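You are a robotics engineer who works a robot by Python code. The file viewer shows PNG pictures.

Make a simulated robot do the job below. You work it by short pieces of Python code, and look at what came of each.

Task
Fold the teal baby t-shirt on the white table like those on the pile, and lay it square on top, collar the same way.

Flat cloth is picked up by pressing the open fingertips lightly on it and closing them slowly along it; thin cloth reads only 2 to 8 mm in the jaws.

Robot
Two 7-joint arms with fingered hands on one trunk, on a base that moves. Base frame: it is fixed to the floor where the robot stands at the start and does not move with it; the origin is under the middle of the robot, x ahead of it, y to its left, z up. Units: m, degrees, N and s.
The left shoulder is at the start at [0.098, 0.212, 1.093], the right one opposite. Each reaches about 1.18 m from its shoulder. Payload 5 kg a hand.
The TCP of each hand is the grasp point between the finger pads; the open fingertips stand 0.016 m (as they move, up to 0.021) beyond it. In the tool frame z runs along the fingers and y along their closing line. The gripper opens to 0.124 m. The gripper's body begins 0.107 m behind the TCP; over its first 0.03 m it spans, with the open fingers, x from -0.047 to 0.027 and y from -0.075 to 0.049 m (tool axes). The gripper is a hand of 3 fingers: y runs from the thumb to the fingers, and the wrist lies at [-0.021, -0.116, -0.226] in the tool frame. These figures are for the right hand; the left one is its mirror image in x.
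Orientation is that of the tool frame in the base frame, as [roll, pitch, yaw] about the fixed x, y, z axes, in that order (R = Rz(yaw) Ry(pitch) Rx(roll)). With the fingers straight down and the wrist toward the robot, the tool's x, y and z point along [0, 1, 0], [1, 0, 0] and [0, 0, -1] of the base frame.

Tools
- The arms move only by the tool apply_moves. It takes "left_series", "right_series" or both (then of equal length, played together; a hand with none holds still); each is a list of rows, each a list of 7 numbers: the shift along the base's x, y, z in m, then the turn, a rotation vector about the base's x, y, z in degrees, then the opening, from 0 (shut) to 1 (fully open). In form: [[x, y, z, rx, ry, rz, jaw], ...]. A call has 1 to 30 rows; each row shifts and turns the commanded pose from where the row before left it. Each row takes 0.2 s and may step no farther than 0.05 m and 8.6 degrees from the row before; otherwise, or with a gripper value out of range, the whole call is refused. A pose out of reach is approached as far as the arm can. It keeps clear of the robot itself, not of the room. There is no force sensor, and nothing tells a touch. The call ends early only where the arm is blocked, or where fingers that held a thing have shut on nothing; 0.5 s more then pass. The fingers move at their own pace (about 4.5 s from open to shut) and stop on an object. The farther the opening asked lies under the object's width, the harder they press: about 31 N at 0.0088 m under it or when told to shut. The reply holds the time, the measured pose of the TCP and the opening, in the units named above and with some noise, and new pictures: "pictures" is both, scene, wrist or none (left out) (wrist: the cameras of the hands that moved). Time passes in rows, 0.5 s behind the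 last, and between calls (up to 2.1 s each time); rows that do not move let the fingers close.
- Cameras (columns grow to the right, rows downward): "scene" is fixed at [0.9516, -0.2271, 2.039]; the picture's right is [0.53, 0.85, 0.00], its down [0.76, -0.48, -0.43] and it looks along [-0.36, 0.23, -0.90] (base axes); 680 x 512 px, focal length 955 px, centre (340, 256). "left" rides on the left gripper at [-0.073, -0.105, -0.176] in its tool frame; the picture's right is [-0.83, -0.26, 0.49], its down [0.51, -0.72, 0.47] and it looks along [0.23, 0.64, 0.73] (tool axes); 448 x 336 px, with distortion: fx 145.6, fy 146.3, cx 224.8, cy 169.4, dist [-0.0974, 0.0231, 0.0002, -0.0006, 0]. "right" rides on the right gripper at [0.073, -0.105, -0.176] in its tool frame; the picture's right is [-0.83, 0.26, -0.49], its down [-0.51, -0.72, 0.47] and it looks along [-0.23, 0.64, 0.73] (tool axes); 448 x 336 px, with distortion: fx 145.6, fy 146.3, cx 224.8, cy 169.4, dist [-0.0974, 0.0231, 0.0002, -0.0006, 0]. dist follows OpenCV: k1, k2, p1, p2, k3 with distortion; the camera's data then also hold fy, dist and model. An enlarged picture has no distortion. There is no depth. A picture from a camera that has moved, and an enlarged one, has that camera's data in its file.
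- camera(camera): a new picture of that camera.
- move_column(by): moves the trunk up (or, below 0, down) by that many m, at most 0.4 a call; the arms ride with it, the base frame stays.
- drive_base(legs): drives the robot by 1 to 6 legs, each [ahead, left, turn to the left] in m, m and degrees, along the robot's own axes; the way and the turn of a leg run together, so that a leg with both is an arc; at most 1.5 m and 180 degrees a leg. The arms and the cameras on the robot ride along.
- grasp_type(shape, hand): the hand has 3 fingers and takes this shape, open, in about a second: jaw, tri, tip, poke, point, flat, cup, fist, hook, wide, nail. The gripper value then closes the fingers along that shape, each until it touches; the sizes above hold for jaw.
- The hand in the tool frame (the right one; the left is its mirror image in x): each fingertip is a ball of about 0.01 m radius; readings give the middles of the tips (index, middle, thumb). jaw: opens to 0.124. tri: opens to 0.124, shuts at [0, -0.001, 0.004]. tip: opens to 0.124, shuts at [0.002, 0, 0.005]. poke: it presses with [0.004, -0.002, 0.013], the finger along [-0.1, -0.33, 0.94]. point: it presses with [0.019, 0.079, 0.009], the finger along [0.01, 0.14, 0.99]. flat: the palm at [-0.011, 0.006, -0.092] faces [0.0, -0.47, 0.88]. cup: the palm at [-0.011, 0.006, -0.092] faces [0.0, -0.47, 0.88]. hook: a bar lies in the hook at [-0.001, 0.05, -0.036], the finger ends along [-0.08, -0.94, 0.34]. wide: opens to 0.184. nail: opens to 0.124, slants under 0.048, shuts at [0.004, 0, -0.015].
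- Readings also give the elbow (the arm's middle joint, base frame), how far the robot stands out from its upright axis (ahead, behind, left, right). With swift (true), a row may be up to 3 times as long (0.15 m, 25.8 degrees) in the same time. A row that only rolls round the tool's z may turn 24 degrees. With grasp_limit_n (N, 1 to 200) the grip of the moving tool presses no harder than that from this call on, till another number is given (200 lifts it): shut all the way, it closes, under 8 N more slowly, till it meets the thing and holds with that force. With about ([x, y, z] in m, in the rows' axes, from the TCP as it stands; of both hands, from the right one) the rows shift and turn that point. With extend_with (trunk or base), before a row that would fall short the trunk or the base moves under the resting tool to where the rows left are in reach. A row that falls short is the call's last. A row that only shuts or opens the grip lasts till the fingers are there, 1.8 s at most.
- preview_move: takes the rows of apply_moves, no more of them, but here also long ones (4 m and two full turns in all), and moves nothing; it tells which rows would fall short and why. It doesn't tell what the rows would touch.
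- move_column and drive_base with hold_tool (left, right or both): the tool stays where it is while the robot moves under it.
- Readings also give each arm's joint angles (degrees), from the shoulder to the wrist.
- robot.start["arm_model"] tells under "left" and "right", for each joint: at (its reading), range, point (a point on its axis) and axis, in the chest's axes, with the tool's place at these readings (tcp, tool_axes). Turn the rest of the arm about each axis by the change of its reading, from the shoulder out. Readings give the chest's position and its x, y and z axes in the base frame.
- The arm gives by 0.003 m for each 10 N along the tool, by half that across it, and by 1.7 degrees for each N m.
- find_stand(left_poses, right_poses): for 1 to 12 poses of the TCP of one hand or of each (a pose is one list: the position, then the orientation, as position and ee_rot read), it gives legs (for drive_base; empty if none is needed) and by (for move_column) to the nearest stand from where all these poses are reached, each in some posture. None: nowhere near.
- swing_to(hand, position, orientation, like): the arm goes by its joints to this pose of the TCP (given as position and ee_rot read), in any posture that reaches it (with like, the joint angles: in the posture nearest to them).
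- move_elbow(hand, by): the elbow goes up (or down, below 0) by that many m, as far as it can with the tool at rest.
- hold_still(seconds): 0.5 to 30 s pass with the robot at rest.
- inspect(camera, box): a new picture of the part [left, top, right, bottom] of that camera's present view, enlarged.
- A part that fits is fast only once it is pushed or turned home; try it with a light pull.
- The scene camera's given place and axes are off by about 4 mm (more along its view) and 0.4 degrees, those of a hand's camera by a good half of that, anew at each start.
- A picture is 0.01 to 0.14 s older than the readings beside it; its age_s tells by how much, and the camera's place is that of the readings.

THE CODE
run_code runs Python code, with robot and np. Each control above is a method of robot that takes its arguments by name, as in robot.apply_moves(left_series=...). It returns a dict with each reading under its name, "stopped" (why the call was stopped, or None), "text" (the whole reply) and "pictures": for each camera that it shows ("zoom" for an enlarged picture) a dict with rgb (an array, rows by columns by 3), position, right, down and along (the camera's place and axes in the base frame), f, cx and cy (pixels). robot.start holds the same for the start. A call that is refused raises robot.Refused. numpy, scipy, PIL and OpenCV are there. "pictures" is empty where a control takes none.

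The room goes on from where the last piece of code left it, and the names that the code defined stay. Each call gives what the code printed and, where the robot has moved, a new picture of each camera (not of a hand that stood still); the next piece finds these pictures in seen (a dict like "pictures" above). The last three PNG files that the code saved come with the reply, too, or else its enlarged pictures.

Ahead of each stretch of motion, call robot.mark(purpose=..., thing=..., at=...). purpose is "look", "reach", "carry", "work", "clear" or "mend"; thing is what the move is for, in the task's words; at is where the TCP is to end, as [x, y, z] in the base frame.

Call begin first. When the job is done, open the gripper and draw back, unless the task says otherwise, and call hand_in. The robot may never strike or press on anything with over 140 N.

Request:
begin()

```text
The code runs in /workdir/runs/start0.
time_s: 0.0
left_position: [0.6869, 0.1571, 1.0413]
left_ee_rot: [179.9, 0.0, 89.8]
left_grip_width: 0.1236
left_shape: jaw
left_fingertips: [[-0.0091, 0.0712, 0.0036], [0.0155, 0.071, 0.0054], [0.0001, -0.0719, 0.0015]]
left_joint angles: [123.2, 50.6, -62.8, 122.8, 66.9, -98.3, 64.3]
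left_elbow: [0.427, 0.5609, 1.0941]
right_position: [0.5558, -0.4153, 1.0377]
right_ee_rot: [-179.8, -0.4, 89.9]
right_grip_width: 0.1236
right_shape: jaw
right_fingertips: [[0.0086, 0.0713, 0.0036], [-0.0162, 0.0727, 0.0049], [0.0012, -0.0722, 0.0016]]
right_joint angles: [58.4, 117.2, -11.9, 131.5, 94.2, -52.5, 40.9]
right_elbow: [0.049, -0.6409, 1.3019]
trunk travel left (down, up): [-0.282, 0.281]
robot x, y, heading: [0.0002, 0.0016, 0.1]
stands out: [0.78, 0.3, 0.65, 0.74]
chest position: [0.0814, -0.0, 1.105]
chest axes: [[0.8109, 0.0, -0.5852], [-0.0001, 1.0, 0.0], [0.5852, 0.0, 0.8109]]
at 0 s; pictures: scene, right, left
```

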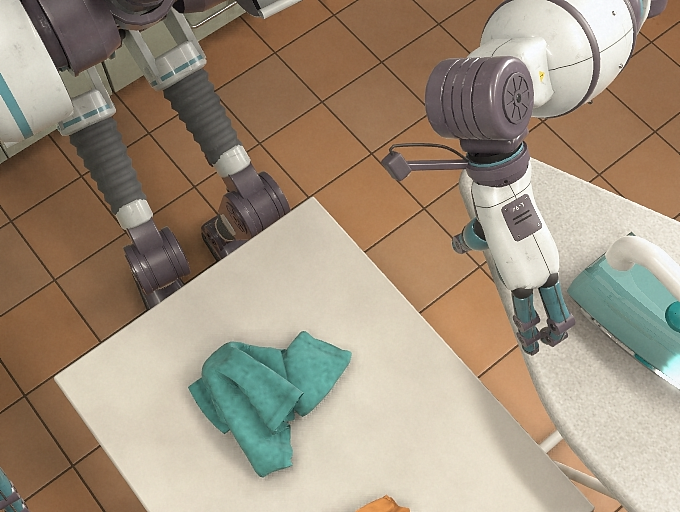

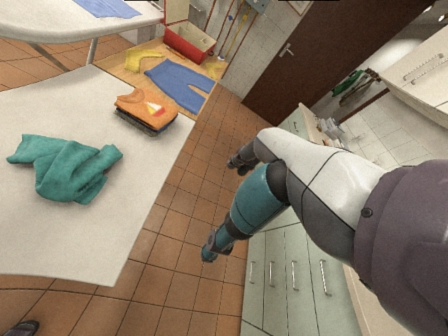

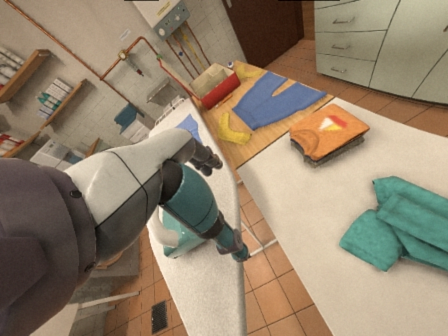

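```python
import numpy as np, cv2
from PIL import Image
print(robot.start.keys())
S0=robot.start['pictures']
for k,v in S0.items():
    print(k,{a:(b if a!='rgb' else b.shape) for a,b in v.items()})
r=robot.inspect(camera='scene',box=[160,300,400,500]); Image.fromarray(r['pictures']['zoom']['rgb']).save('a.png')
print(r['text'])
r=robot.inspect(camera='left',box=[275,90,385,180]); zl=r['pictures']['zoom']; Image.fromarray(zl['rgb']).save('b.png')
r=robot.inspect(camera='right',box=[100,75,195,150]); zr=r['pictures']['zoom']; Image.fromarray(zr['rgb']).save('c.png')
print({a:(b if a!='rgb' else b.shape) for a,b in zr.items()})
print(robot.start['arm_model'])
```

```text
dict_keys(['stopped', 'text', 'time_s', 'left_position', 'left_ee_rot', 'left_grip_width', 'left_shape', 'left_fingertips', 'left_joint angles', 'left_elbow', 'right_position', 'right_ee_rot', 'right_grip_width', 'right_shape', 'right_fingertips', 'right_joint angles', 'right_elbow', 'trunk travel left (down, up)', 'robot x, y, heading', 'stands out', 'chest position', 'chest axes', 'pictures', 'arm_model'])
scene {'position': array([ 0.9516, -0.2271,  2.039 ]), 'right': array([0.5345, 0.8451, 0.    ]), 'down': array([ 0.7624, -0.4822, -0.4316]), 'along': array([-0.3648,  0.2307, -0.9021]), 'f': 955.4, 'cx': 340.0, 'cy': 256.0, 'age_s': 0.1, 'rgb': (512, 680, 3)}
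right {'position': array([ 0.4518, -0.3442,  1.2138]), 'right': array([ 0.2642, -0.8336,  0.4853]), 'down': array([-0.7236, -0.5039, -0.4716]), 'along': array([ 0.6376, -0.2266, -0.7363]), 'f': 145.6, 'cx': 224.8, 'cy': 169.4, 'fy': 146.3, 'dist': array([-0.0974,  0.0231,  0.0002, -0.0006,  0.    ]), 'model': 'radial', 'age_s': 0.108, 'rgb': (336, 448, 3)}
left {'position': array([0.5816, 0.0845, 1.2165]), 'right': array([-0.263 , -0.8295, -0.4927]), 'down': array([-0.7196,  0.5089, -0.4725]), 'along': array([ 0.6428,  0.2302, -0.7307]), 'f': 145.6, 'cx': 224.8, 'cy': 169.4, 'fy': 146.3, 'dist': array([-0.0974,  0.0231,  0.0002, -0.0006,  0.    ]), 'model': 'radial', 'age_s': 0.084, 'rgb': (336, 448, 3)}
2.56 times; it has an f, cx and cy of its own
{'position': array([ 0.4518, -0.3442,  1.2138]), 'right': array([ 0.2642, -0.8336,  0.4853]), 'down': array([-0.7236, -0.5039, -0.4716]), 'along': array([ 0.6376, -0.2266, -0.7363]), 'f': 577.7, 'cx': 555.3, 'cy': 409.7, 'age_s': 0.108, 'rgb': (333, 448, 3)}
{'left': {'at': [123.15, 50.56, -62.77, 122.76, 66.86, -98.27, 64.34], 'range': [[-66.0, 170.0], [-23.0, 147.0], [-147.0, 147.0], [2.0, 144.0], [-164.0, 164.0], [-115.0, 115.0], [-172.0, 172.0]], 'point': [[0.02, 0.1279, 0.0], [0.02, 0.2117, 0.0], [0.0963, 0.3226, 0.0499], [0.2861, 0.5609, 0.1934], [0.3064, 0.4471, 0.2823], [0.302, 0.179, 0.4174], [0.3546, 0.1788, 0.4013]], 'axis': [[0.0, -1.0, 0.0], [-0.5469, 0.0, 0.8372], [-0.5318, -0.7723, -0.3474], [0.7821, -0.2907, -0.5512], [0.0147, 0.8929, -0.45], [-0.2654, -0.4305, -0.8627], [-0.9561, 0.0023, 0.293]], 'slides': [False, False, False, False, False, False, False], 'tcp': [0.528, 0.1572, 0.3028], 'tool_axes': [[0.003, 1.0, 0.002], [0.8094, -0.0036, 0.5872], [0.5872, -0.0001, -0.8094]]}, 'right': {'at': [58.37, 117.18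, -11.92, 131.47, 94.18, -52.45, 40.85], 'range': [[-66.0, 170.0], [-23.0, 147.0], [-147.0, 147.0], [2.0, 144.0], [-164.0, 164.0], [-115.0, 115.0], [-172.0, 172.0]], 'point': [[0.02, -0.128, 0.0], [0.02, -0.2117, 0.0], [-0.0358, -0.3394, 0.0344], [-0.142, -0.6407, 0.141], [-0.0293, -0.5936, 0.2206], [0.1987, -0.438, 0.3388], [0.2512, -0.4377, 0.3223]], 'axis': [[0.0, -1.0, 0.0], [-0.5244, 0.0, -0.8515], [-0.3889, -0.8896, 0.2395], [-0.6328, 0.4469, 0.6323], [0.7592, 0.5184, 0.3935], [0.1976, -0.7597, 0.6195], [0.9543, 0.0046, -0.2987]], 'slides': [False, False, False, False, False, False, False], 'tcp': [0.4241, -0.4152, 0.223], 'tool_axes': [[-0.0029, 1.0, 0.0063], [0.8129, -0.0013, 0.5824], [0.5824, 0.0068, -0.8129]]}}
at 0 s; pictures: a.png, b.png, c.png
```

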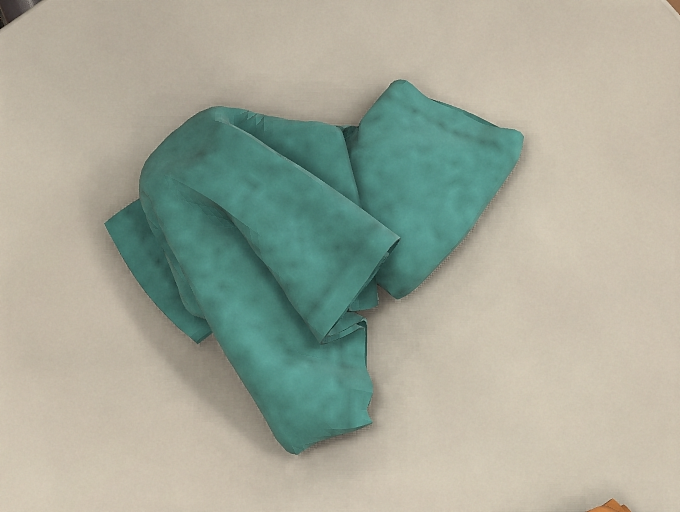

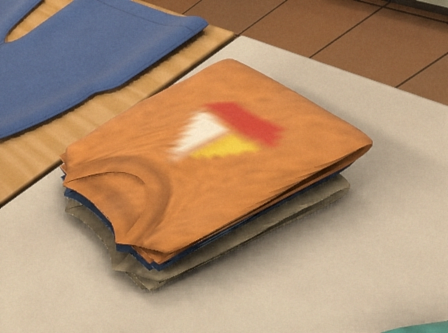

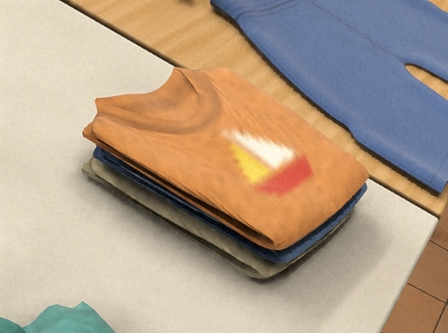

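```python
def ray(c,u,v):
    if 'dist' in c and c.get('dist') is not None:
        K=np.array([[c['f'],0,c['cx']],[0,c.get('fy',c['f']),c['cy']],[0,0,1]])
        p=cv2.undistortPointsIter(np.array([[[u,v]]],float),K,np.array(c['dist'],float),None,None,(cv2.TERM_CRITERIA_COUNT|cv2.TERM_CRITERIA_EPS,100,1e-9))[0,0]
    else:
        p=[(u-c['cx'])/c['f'],(v-c['cy'])/c.get('fy',c['f'])]
    d=p[0]*np.array(c['right'])+p[1]*np.array(c['down'])+np.array(c['along'])
    return np.array(c['position'],float),d/np.linalg.norm(d)
def onz(c,u,v,z):
    o,d=ray(c,u,v); return o+d*(z-o[2])/d[2]
def proj(c,P):
    P=np.atleast_2d(P)-np.array(c['position'])
    x=P@np.array(c['right']);y=P@np.array(c['down']);z=P@np.array(c['along'])
    x=x/z;y=y/z
    if c.get('dist') is not None:
        k1,k2,p1,p2,k3=c['dist'];r2=x*x+y*y
        f=1+k1*r2+k2*r2*r2+k3*r2**3
        x,y=x*f+2*p1*x*y+p2*(r2+2*x*x),y*f+p1*(r2+2*y*y)+2*p2*x*y
    uv=np.stack([c['f']*x+c['cx'],c.get('fy',c['f'])*y+c['cy']],-1)
    uv[z<0.01]=-1e4
    return uv
def tri(obs):
    A=np.zeros((3,3));b=np.zeros(3);R=[]
    for c,u,v in obs:
        o,d=ray(c,u,v);M=np.eye(3)-np.outer(d,d);A+=M;b+=M@o;R.append((o,M))
    p=np.linalg.solve(A,b)
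    return p.round(4),[round(float(np.linalg.norm(M@(p-o))),4) for o,M in R]
def ortho(c,z,x0,x1,y0,y1,s=1000,grid=0.05,scale=1):
    # picture up = +x, left = +y
    xs=np.arange(x1,x0,-1/s);ys=np.arange(y1,y0,-1/s)
    X,Y=np.meshgrid(xs,ys,indexing='ij')
    uv=proj(c,np.stack([X.ravel(),Y.ravel(),np.full(X.size,z)],1)).reshape(*X.shape,2).astype(np.float32)
    im=cv2.remap(np.ascontiguousarray(c['rgb']),uv[...,0],uv[...,1],cv2.INTER_CUBIC)
    if grid:
        ov=im.copy()
        for x in np.arange(np.ceil(x0/grid)*grid,x1,grid):
            r=int(round((x1-x)*s));cv2.line(ov,(0,r),(im.shape[1],r),(255,255,0),1)
        for y in np.arange(np.ceil(y0/grid)*grid,y1,grid):
            r=int(round((y1-y)*s));cv2.line(ov,(r,0),(r,im.shape[0]),(255,255,0),1)
        im=cv2.addWeighted(ov,0.3,im,0.7,0)
        for x in np.arange(np.ceil(x0/grid)*grid,x1,grid):
            r=int(round((x1-x)*s));cv2.putText(im,'%.2f'%x,(0,r),0,0.4,(0,0,200),1)
        for y in np.arange(np.ceil(y0/grid)*grid,y1,grid):
            r=int(round((y1-y)*s));cv2.putText(im,'%.2f'%y,(r-15,10),0,0.35,(200,0,0),1)
    return im
def save(n,im): Image.fromarray(im).save(n)
sc,L0,R0=S0['scene'],S0['left'],S0['right']
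print('near right corner',tri([(sc,55,377),(R0,116,286)]))
save('a.png',cv2.resize(R0['rgb'],None,fx=2.5,fy=2.5,interpolation=cv2.INTER_CUBIC))
save('b.png',cv2.resize(L0['rgb'],None,fx=2.5,fy=2.5,interpolation=cv2.INTER_CUBIC))
```

```text
near right corner (array([ 0.3919, -0.3374,  0.7853]), [0.0024, 0.0024])
at 0 s; pictures: a.png, b.png
```

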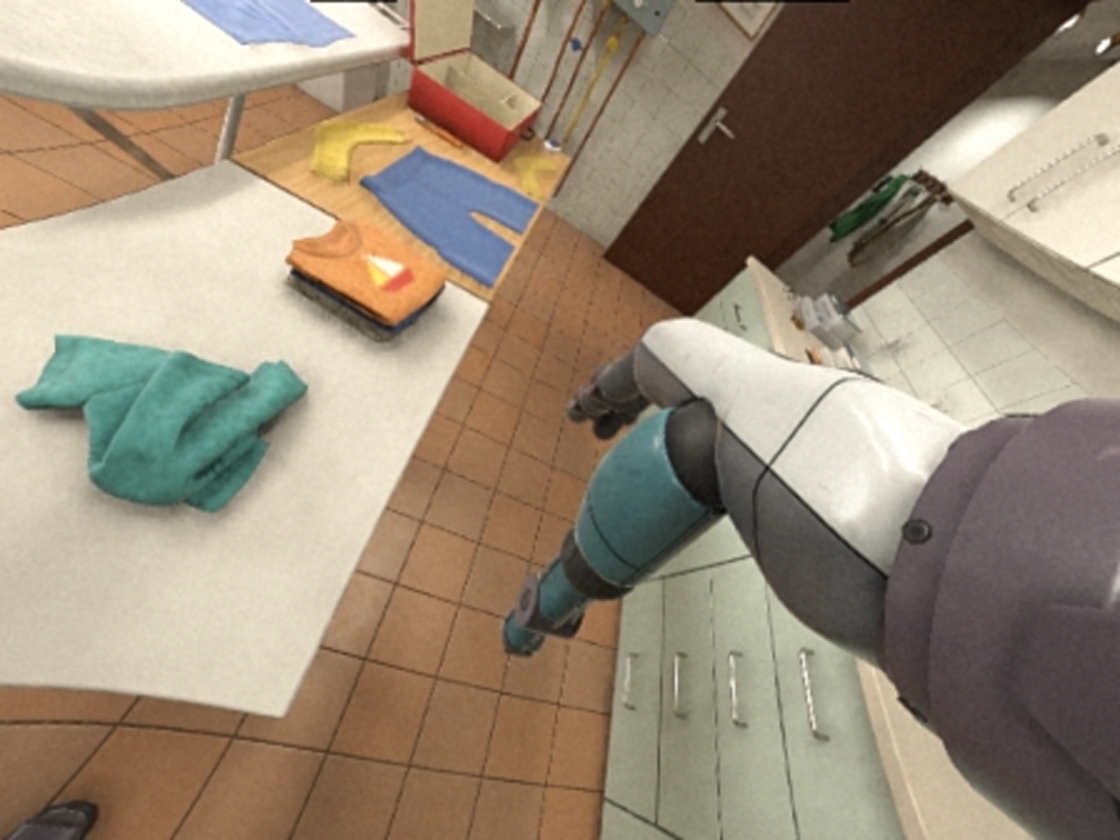

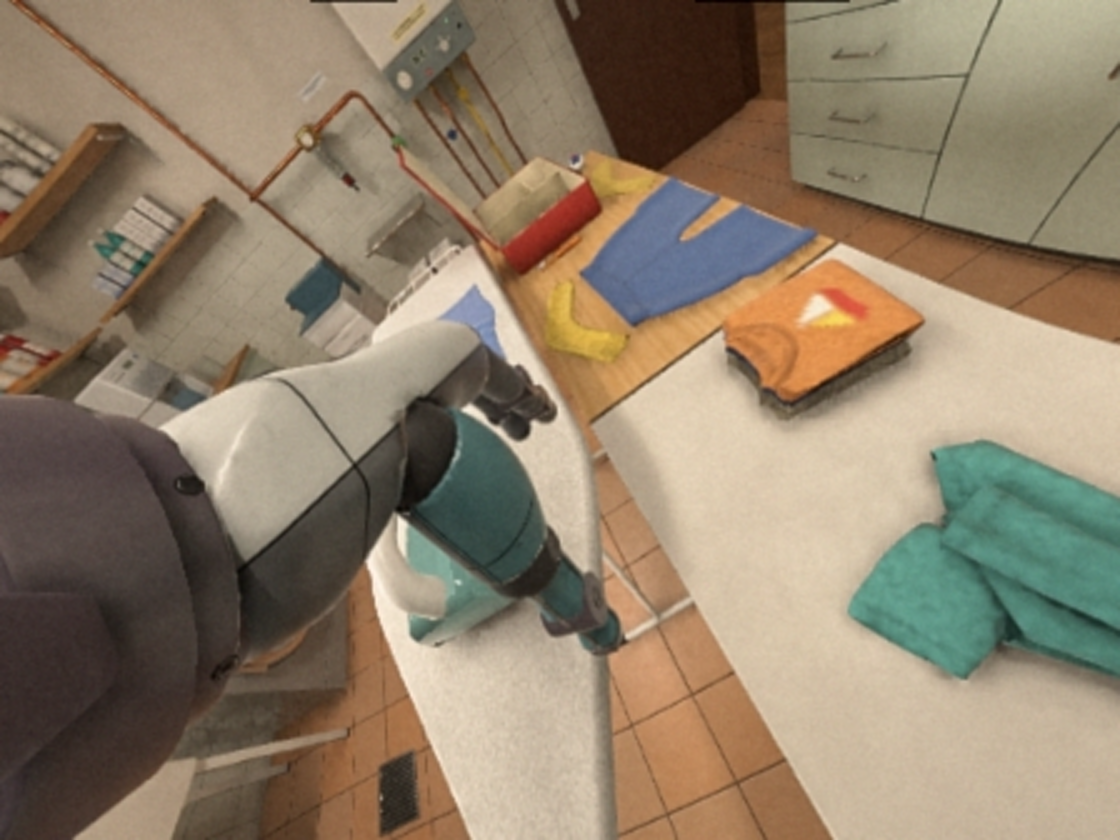

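```python
k=2.5
def q(u,v): return ((u+.5)/k-.5,(v+.5)/k-.5)
print('near right',tri([(sc,54.5,377),(R0,*q(285,716))]))
print('far right',tri([(L0,*q(839,243)),(R0,*q(490,303))]))
print('far left',tri([(L0,*q(592,426)),(R0,*q(228,160))]))
print('shirt corner',tri([(sc,352,352),(L0,*q(850,610)),(R0,*q(56,336))]))
print('shirt corner2',tri([(sc,303,331),(L0,*q(965,678)),(R0,*q(18,400))]))
for n,a,b in [('pile hem near',(372,143),(280,250)),('pile hem far',(232,59),(366,176)),('collar near',(118,243),(96,99)),('collar far',(66,180),(179,68)),('sh near',(160,253),(83,130))]:
    print(n,tri([(zl,*a),(zr,*b)]))
for z in (0.77,0.78,0.79):
    print(z,onz(sc,54.5,377,z),onz(sc,314,197,z),onz(sc,594,511,z))
save('a.png',ortho(sc,0.785,0.3,1.15,-0.45,0.3,1100))
save('b.png',ortho(R0,0.785,0.3,1.15,-0.45,0.3,1100))
save('c.png',ortho(L0,0.785,0.3,1.15,-0.45,0.3,1100))
```

```text
near right (array([ 0.3916, -0.3357,  0.7869]), [0.0001, 0.0001])
far right (array([ 0.9831, -0.2725,  0.7801]), [0.0003, 0.0003])
far left (array([0.9335, 0.1783, 0.7789]), [0.0014, 0.0014])
shirt corner (array([0.5842, 0.0253, 0.7954]), [0.0029, 0.004, 0.0019])
shirt corner2 (array([ 0.5218, -0.0147,  0.7972]), [0.0022, 0.0013, 0.0013])
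pile hem near (array([ 0.7795, -0.2022,  0.8302]), [0.0012, 0.0012])
pile hem far (array([ 0.9137, -0.2079,  0.8306]), [0.0019, 0.0019])
collar near (array([ 0.8091, -0.0341,  0.8327]), [0.0008, 0.0008])
collar far (array([ 0.8949, -0.0398,  0.8307]), [0.0004, 0.0004])
sh near (array([ 0.7796, -0.0497,  0.833 ]), [0.0023, 0.0023])
0.77 [ 0.3839668  -0.33706659  0.77      ] [0.33347445 0.11713742 0.77      ] [0.92763477 0.18040237 0.77      ]
0.78 [ 0.38843988 -0.33620003  0.78      ] [0.33834541 0.11442475 0.78      ] [0.92782362 0.17719116 0.78      ]
0.79 [ 0.39291295 -0.33533347  0.79      ] [0.34321638 0.11171209 0.79      ] [0.92801247 0.17397995 0.79      ]
at 0 s; pictures: a.png, b.png, c.png
```

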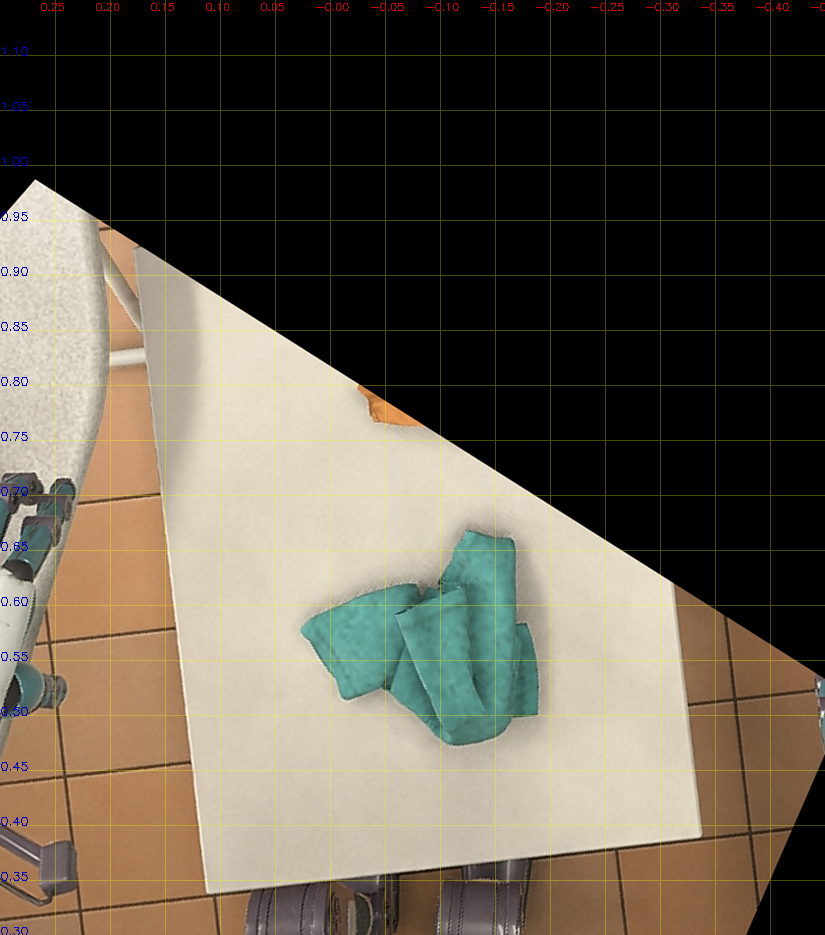

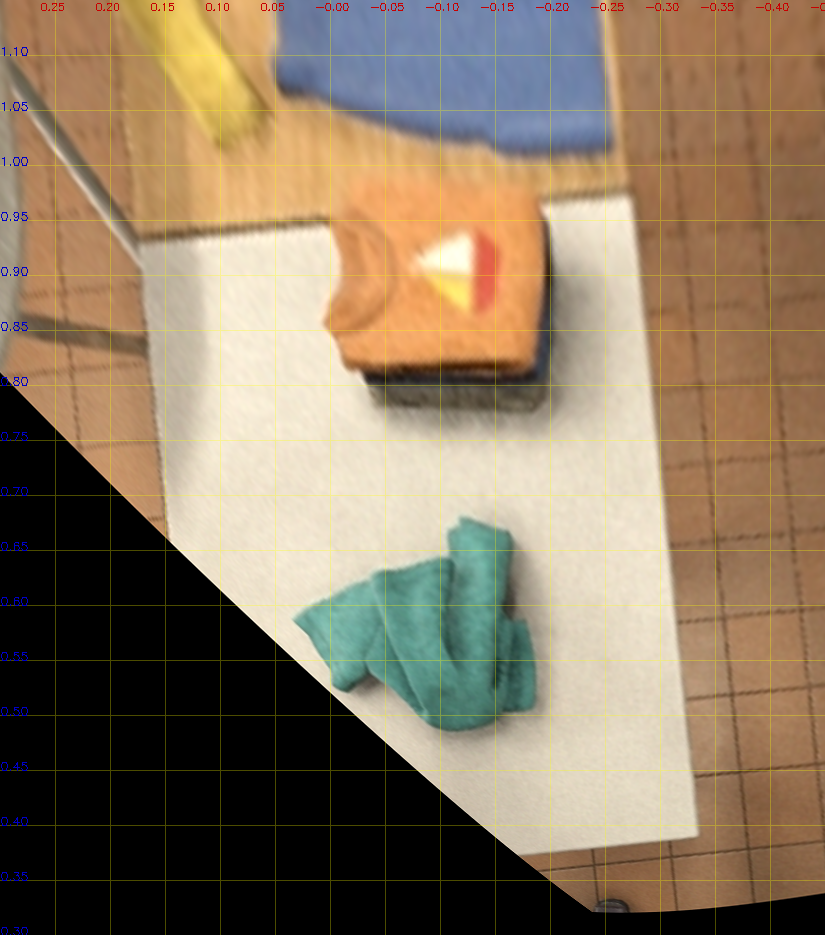

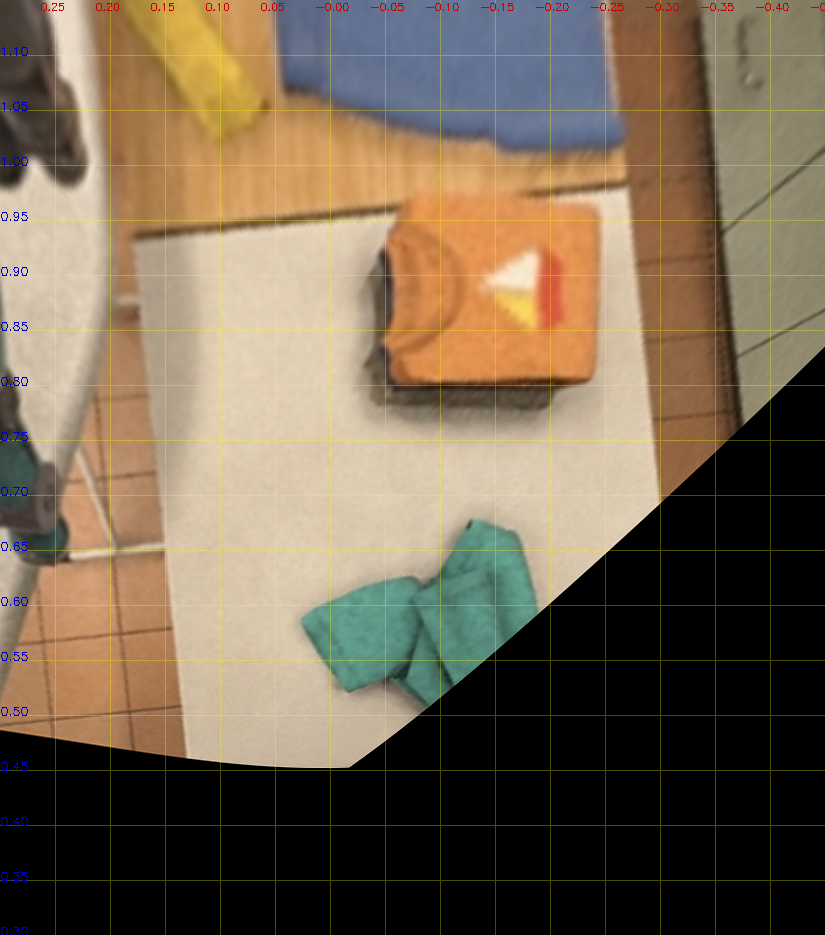

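```python
def zoom(cam,box):
    return robot.inspect(camera=cam,box=box)['pictures']['zoom']
def enh(im,lo=20,hi=190):
    g=im.astype(float); return np.clip((g-lo)/(hi-lo)*255,0,255).astype(np.uint8)
z1=zoom('scene',[235,385,335,485]); save('a.png',cv2.resize(enh(z1['rgb']),None,fx=1.6,fy=1.6,interpolation=cv2.INTER_CUBIC))
z2=zoom('scene',[180,325,300,440]); save('b.png',cv2.resize(enh(z2['rgb']),None,fx=1.6,fy=1.6,interpolation=cv2.INTER_CUBIC))
z3=zoom('scene',[260,320,365,425]); save('c.png',cv2.resize(enh(z3['rgb']),None,fx=1.6,fy=1.6,interpolation=cv2.INTER_CUBIC))
```

```text
at 0 s; pictures: a.png, b.png, c.png
```

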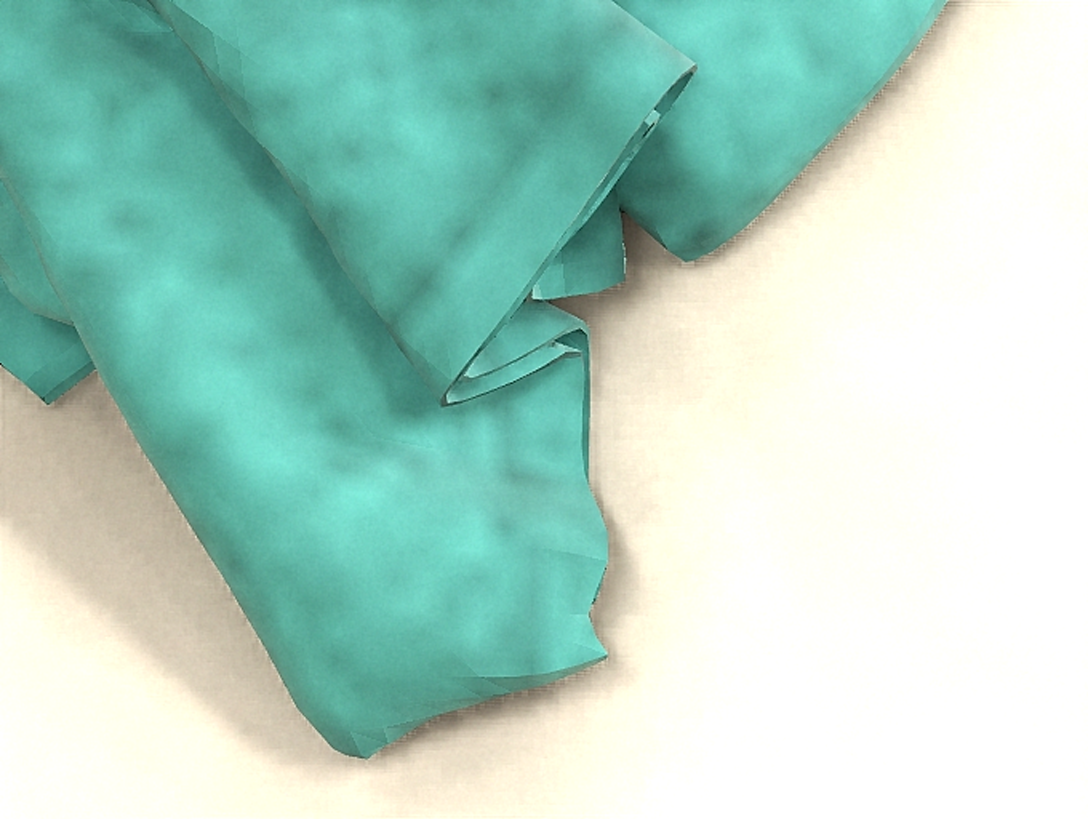

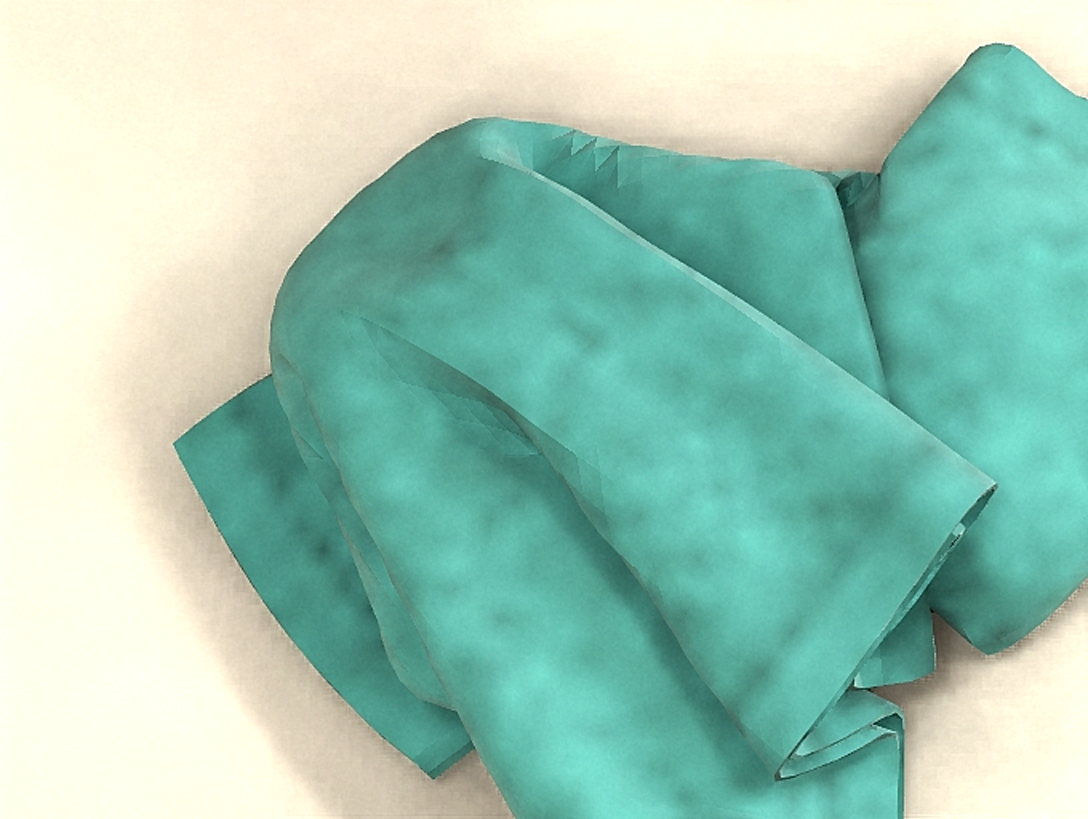

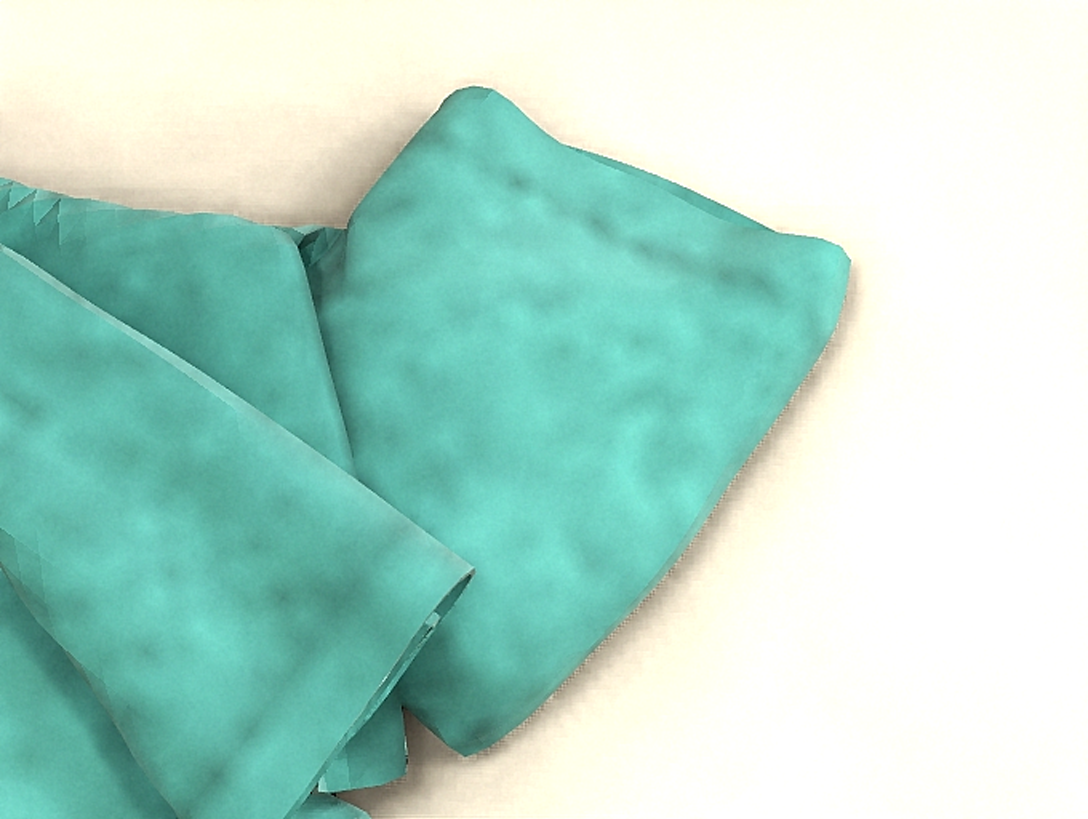

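```python
z4=zoom('right',[0,120,130,215]); save('a.png',cv2.resize(enh(z4['rgb']),None,fx=2.2,fy=2.2,interpolation=cv2.INTER_CUBIC))
z5=zoom('left',[332,165,448,280]); save('b.png',cv2.resize(enh(z5['rgb']),None,fx=2.2,fy=2.2,interpolation=cv2.INTER_CUBIC))
z6=zoom('right',[110,95,175,145]); save('c.png',cv2.resize(z6['rgb'],None,fx=2.2,fy=2.2,interpolation=cv2.INTER_CUBIC))
```

```text
at 0 s; pictures: a.png, b.png, c.png
```

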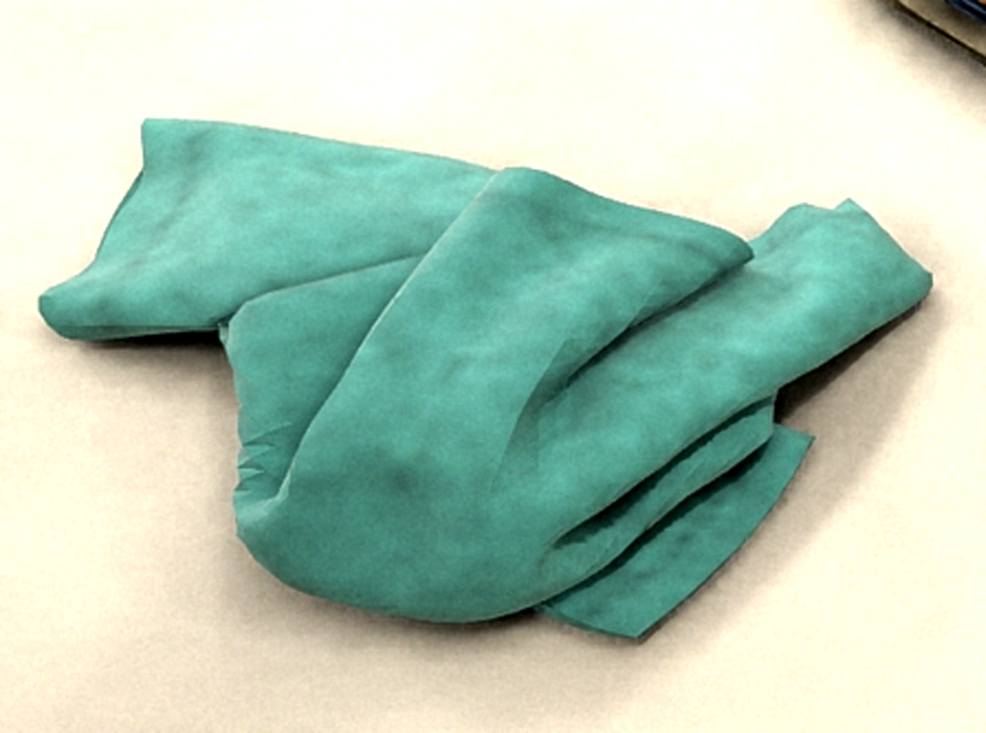

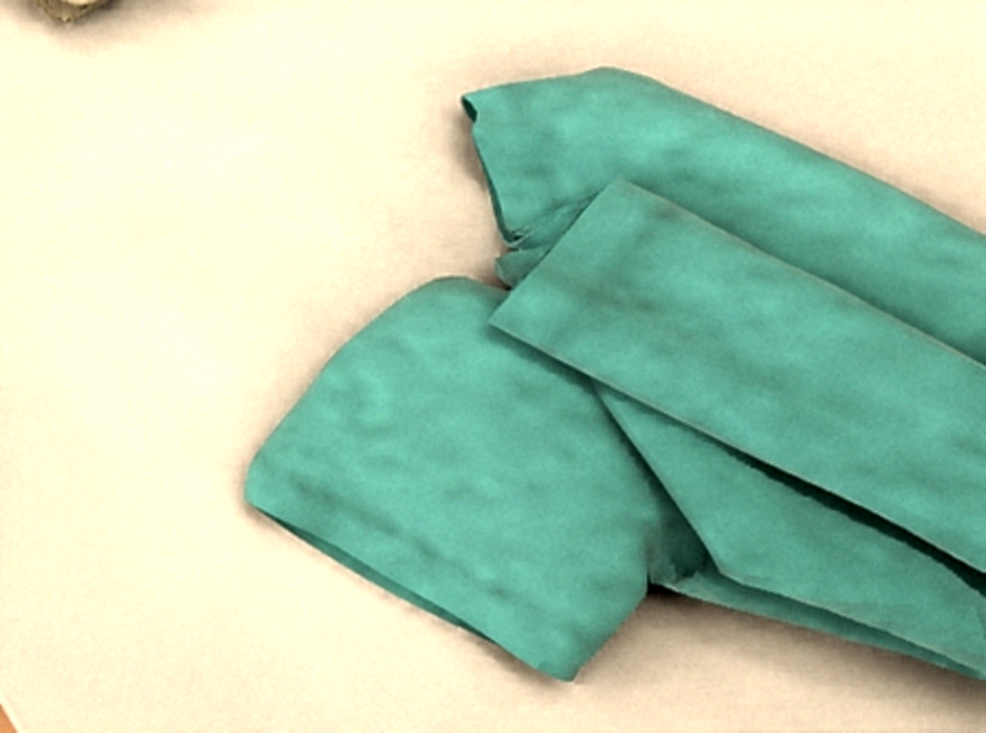

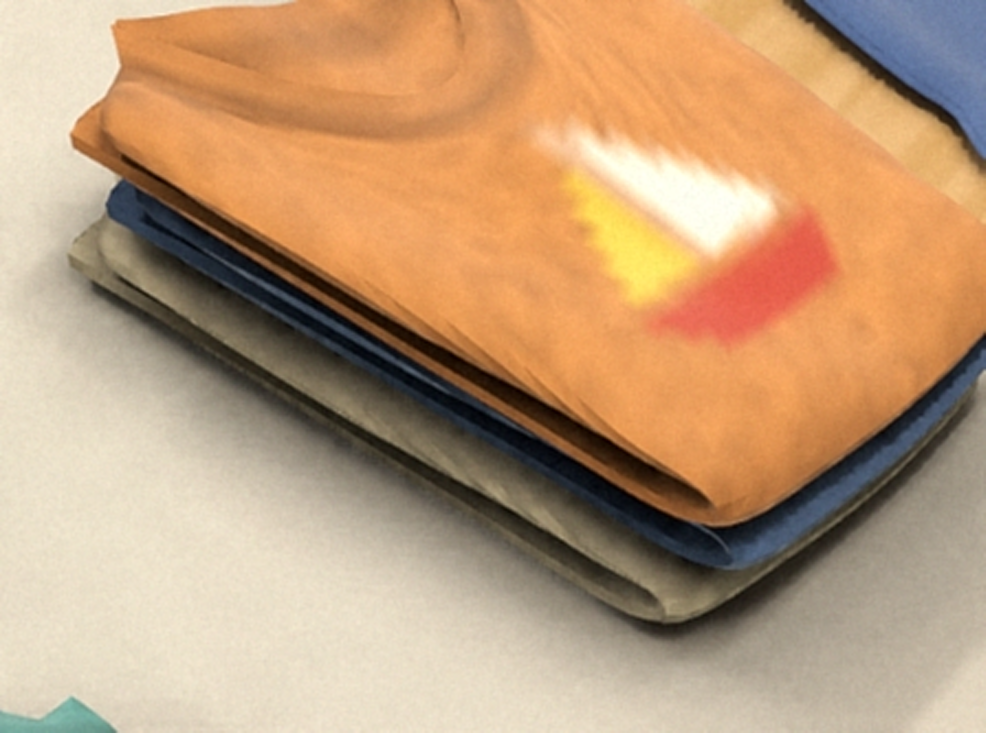

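```python
def u2(u,v,k): return ((u+.5)/k-.5,(v+.5)/k-.5)
print('iron corner',tri([(sc,572,290),(L0,*q(418,642))]))
print('R cuff near',tri([(z2,*u2(174,443,1.6)),(z4,*u2(640,637,2.2))]))
print('R cuff far',tri([(z2,*u2(436,778,1.6)),(z4,*u2(813,436,2.2))]))
print('hem A',tri([(z2,*u2(997,486,1.6)),(z5,*u2(490,322,2.2))]))
print('hem zfold',tri([(z2,*u2(778,778,1.6)),(z4,*u2(753,255,2.2)),(z5,*u2(620,180,2.2))]))
print('hem B',tri([(z1,*u2(607,657,1.6)),(z4,*u2(850,200,2.2)),(z5,*u2(462,97,2.2))]))
print('L cuff top',tri([(z3,*u2(850,260,1.6)),(z4,*u2(146,119,2.2)),(z5,*u2(248,490,2.2))]))
print('L cuff low',tri([(z3,*u2(478,88,1.6)),(z4,*u2(40,300,2.2)),(z5,*u2(570,678,2.2))]))
print('L shoulder',tri([(z3,*u2(470,755,1.6)),(z5,*u2(445,277,2.2))]))
ims=[]
for z in (0.86,0.90,0.94):
    ims.append(cv2.addWeighted(ortho(sc,z,0.4,1.2,0.05,0.55,700),0.5,ortho(L0,z,0.4,1.2,0.05,0.55,700),0.5,0))
save('a.png',np.hstack(ims))
z7=zoom('scene',[165,310,375,490])
save('b.png',ortho(z7,0.79,0.44,0.70,-0.23,0.06,3500,grid=0.02))
```

```text
iron corner (array([0.6841, 0.2831, 0.9936]), [0.0406, 0.0406])
R cuff near (array([ 0.505 , -0.1888,  0.7939]), [0.0008, 0.0008])
R cuff far (array([ 0.586 , -0.1779,  0.7868]), [0.0004, 0.0004])
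hem A (array([ 0.6045, -0.0628,  0.8204]), [0.0017, 0.0017])
hem zfold (array([ 0.6279, -0.1261,  0.8107]), [0.0016, 0.001, 0.0013])
hem B (array([ 0.6737, -0.1236,  0.796 ]), [0.0019, 0.0014, 0.0015])
L cuff top (array([0.5846, 0.0254, 0.7946]), [0.0021, 0.0014, 0.0033])
L cuff low (array([ 0.5228, -0.0142,  0.7999]), [0.0012, 0.0016, 0.0007])
L shoulder (array([ 0.6232, -0.0759,  0.7878]), [0.0022, 0.0022])
at 0 s; pictures: a.png, b.png
```

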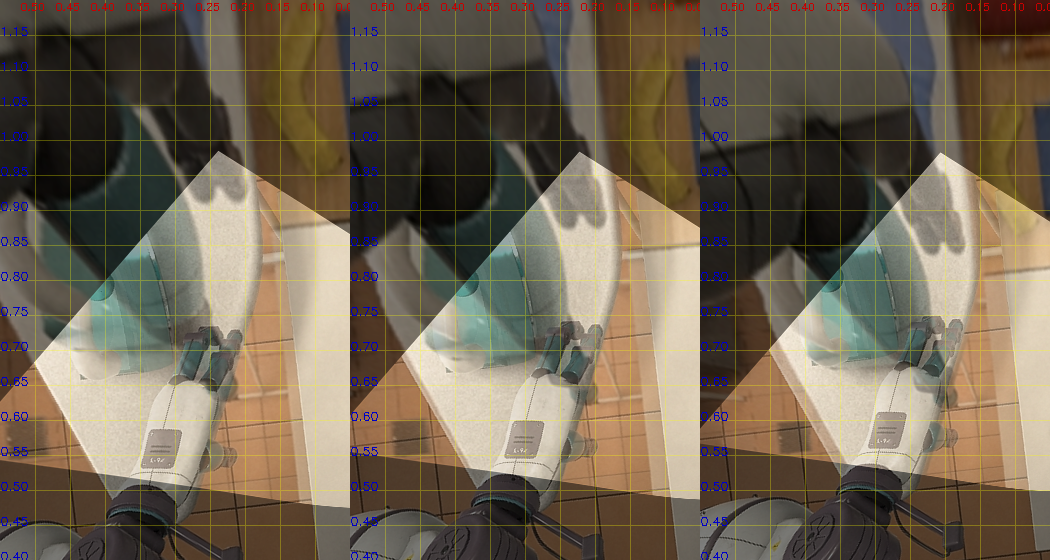

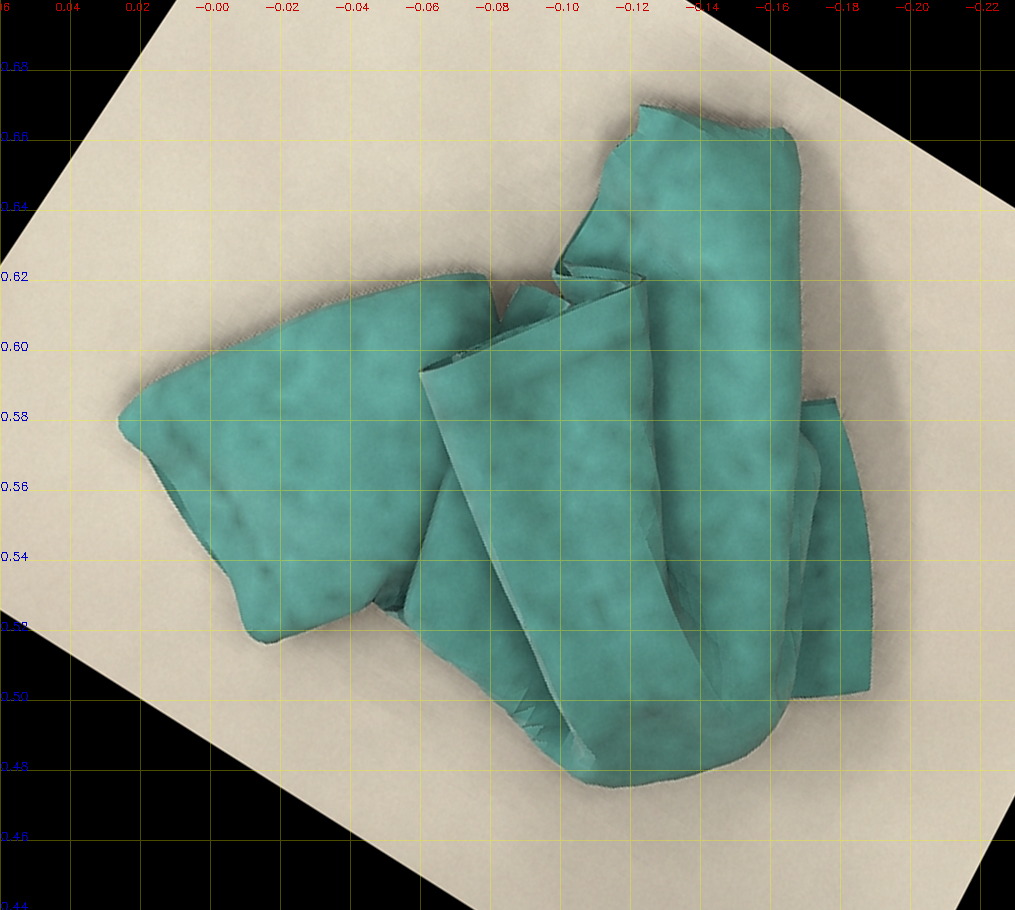

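```python
def gam(im,g=0.7,lo=5,hi=200):
    return (np.clip((im.astype(float)-lo)/(hi-lo),0,1)**g*255).astype(np.uint8)
def big(im,k): return cv2.resize(im,None,fx=k,fy=k,interpolation=cv2.INTER_CUBIC)
za=zoom('left',[362,168,412,218]); save('a.png',big(gam(za['rgb']),2.4))
zb=zoom('right',[80,135,130,185]); save('b.png',big(gam(zb['rgb']),2.4))
zc=zoom('scene',[245,415,310,485]); save('c.png',big(gam(zc['rgb']),1.7))
print(za['f'],zb['f'],zc['f'])
```

```text
872.6 891.4 6988.1
at 0 s; pictures: a.png, b.png, c.png
```

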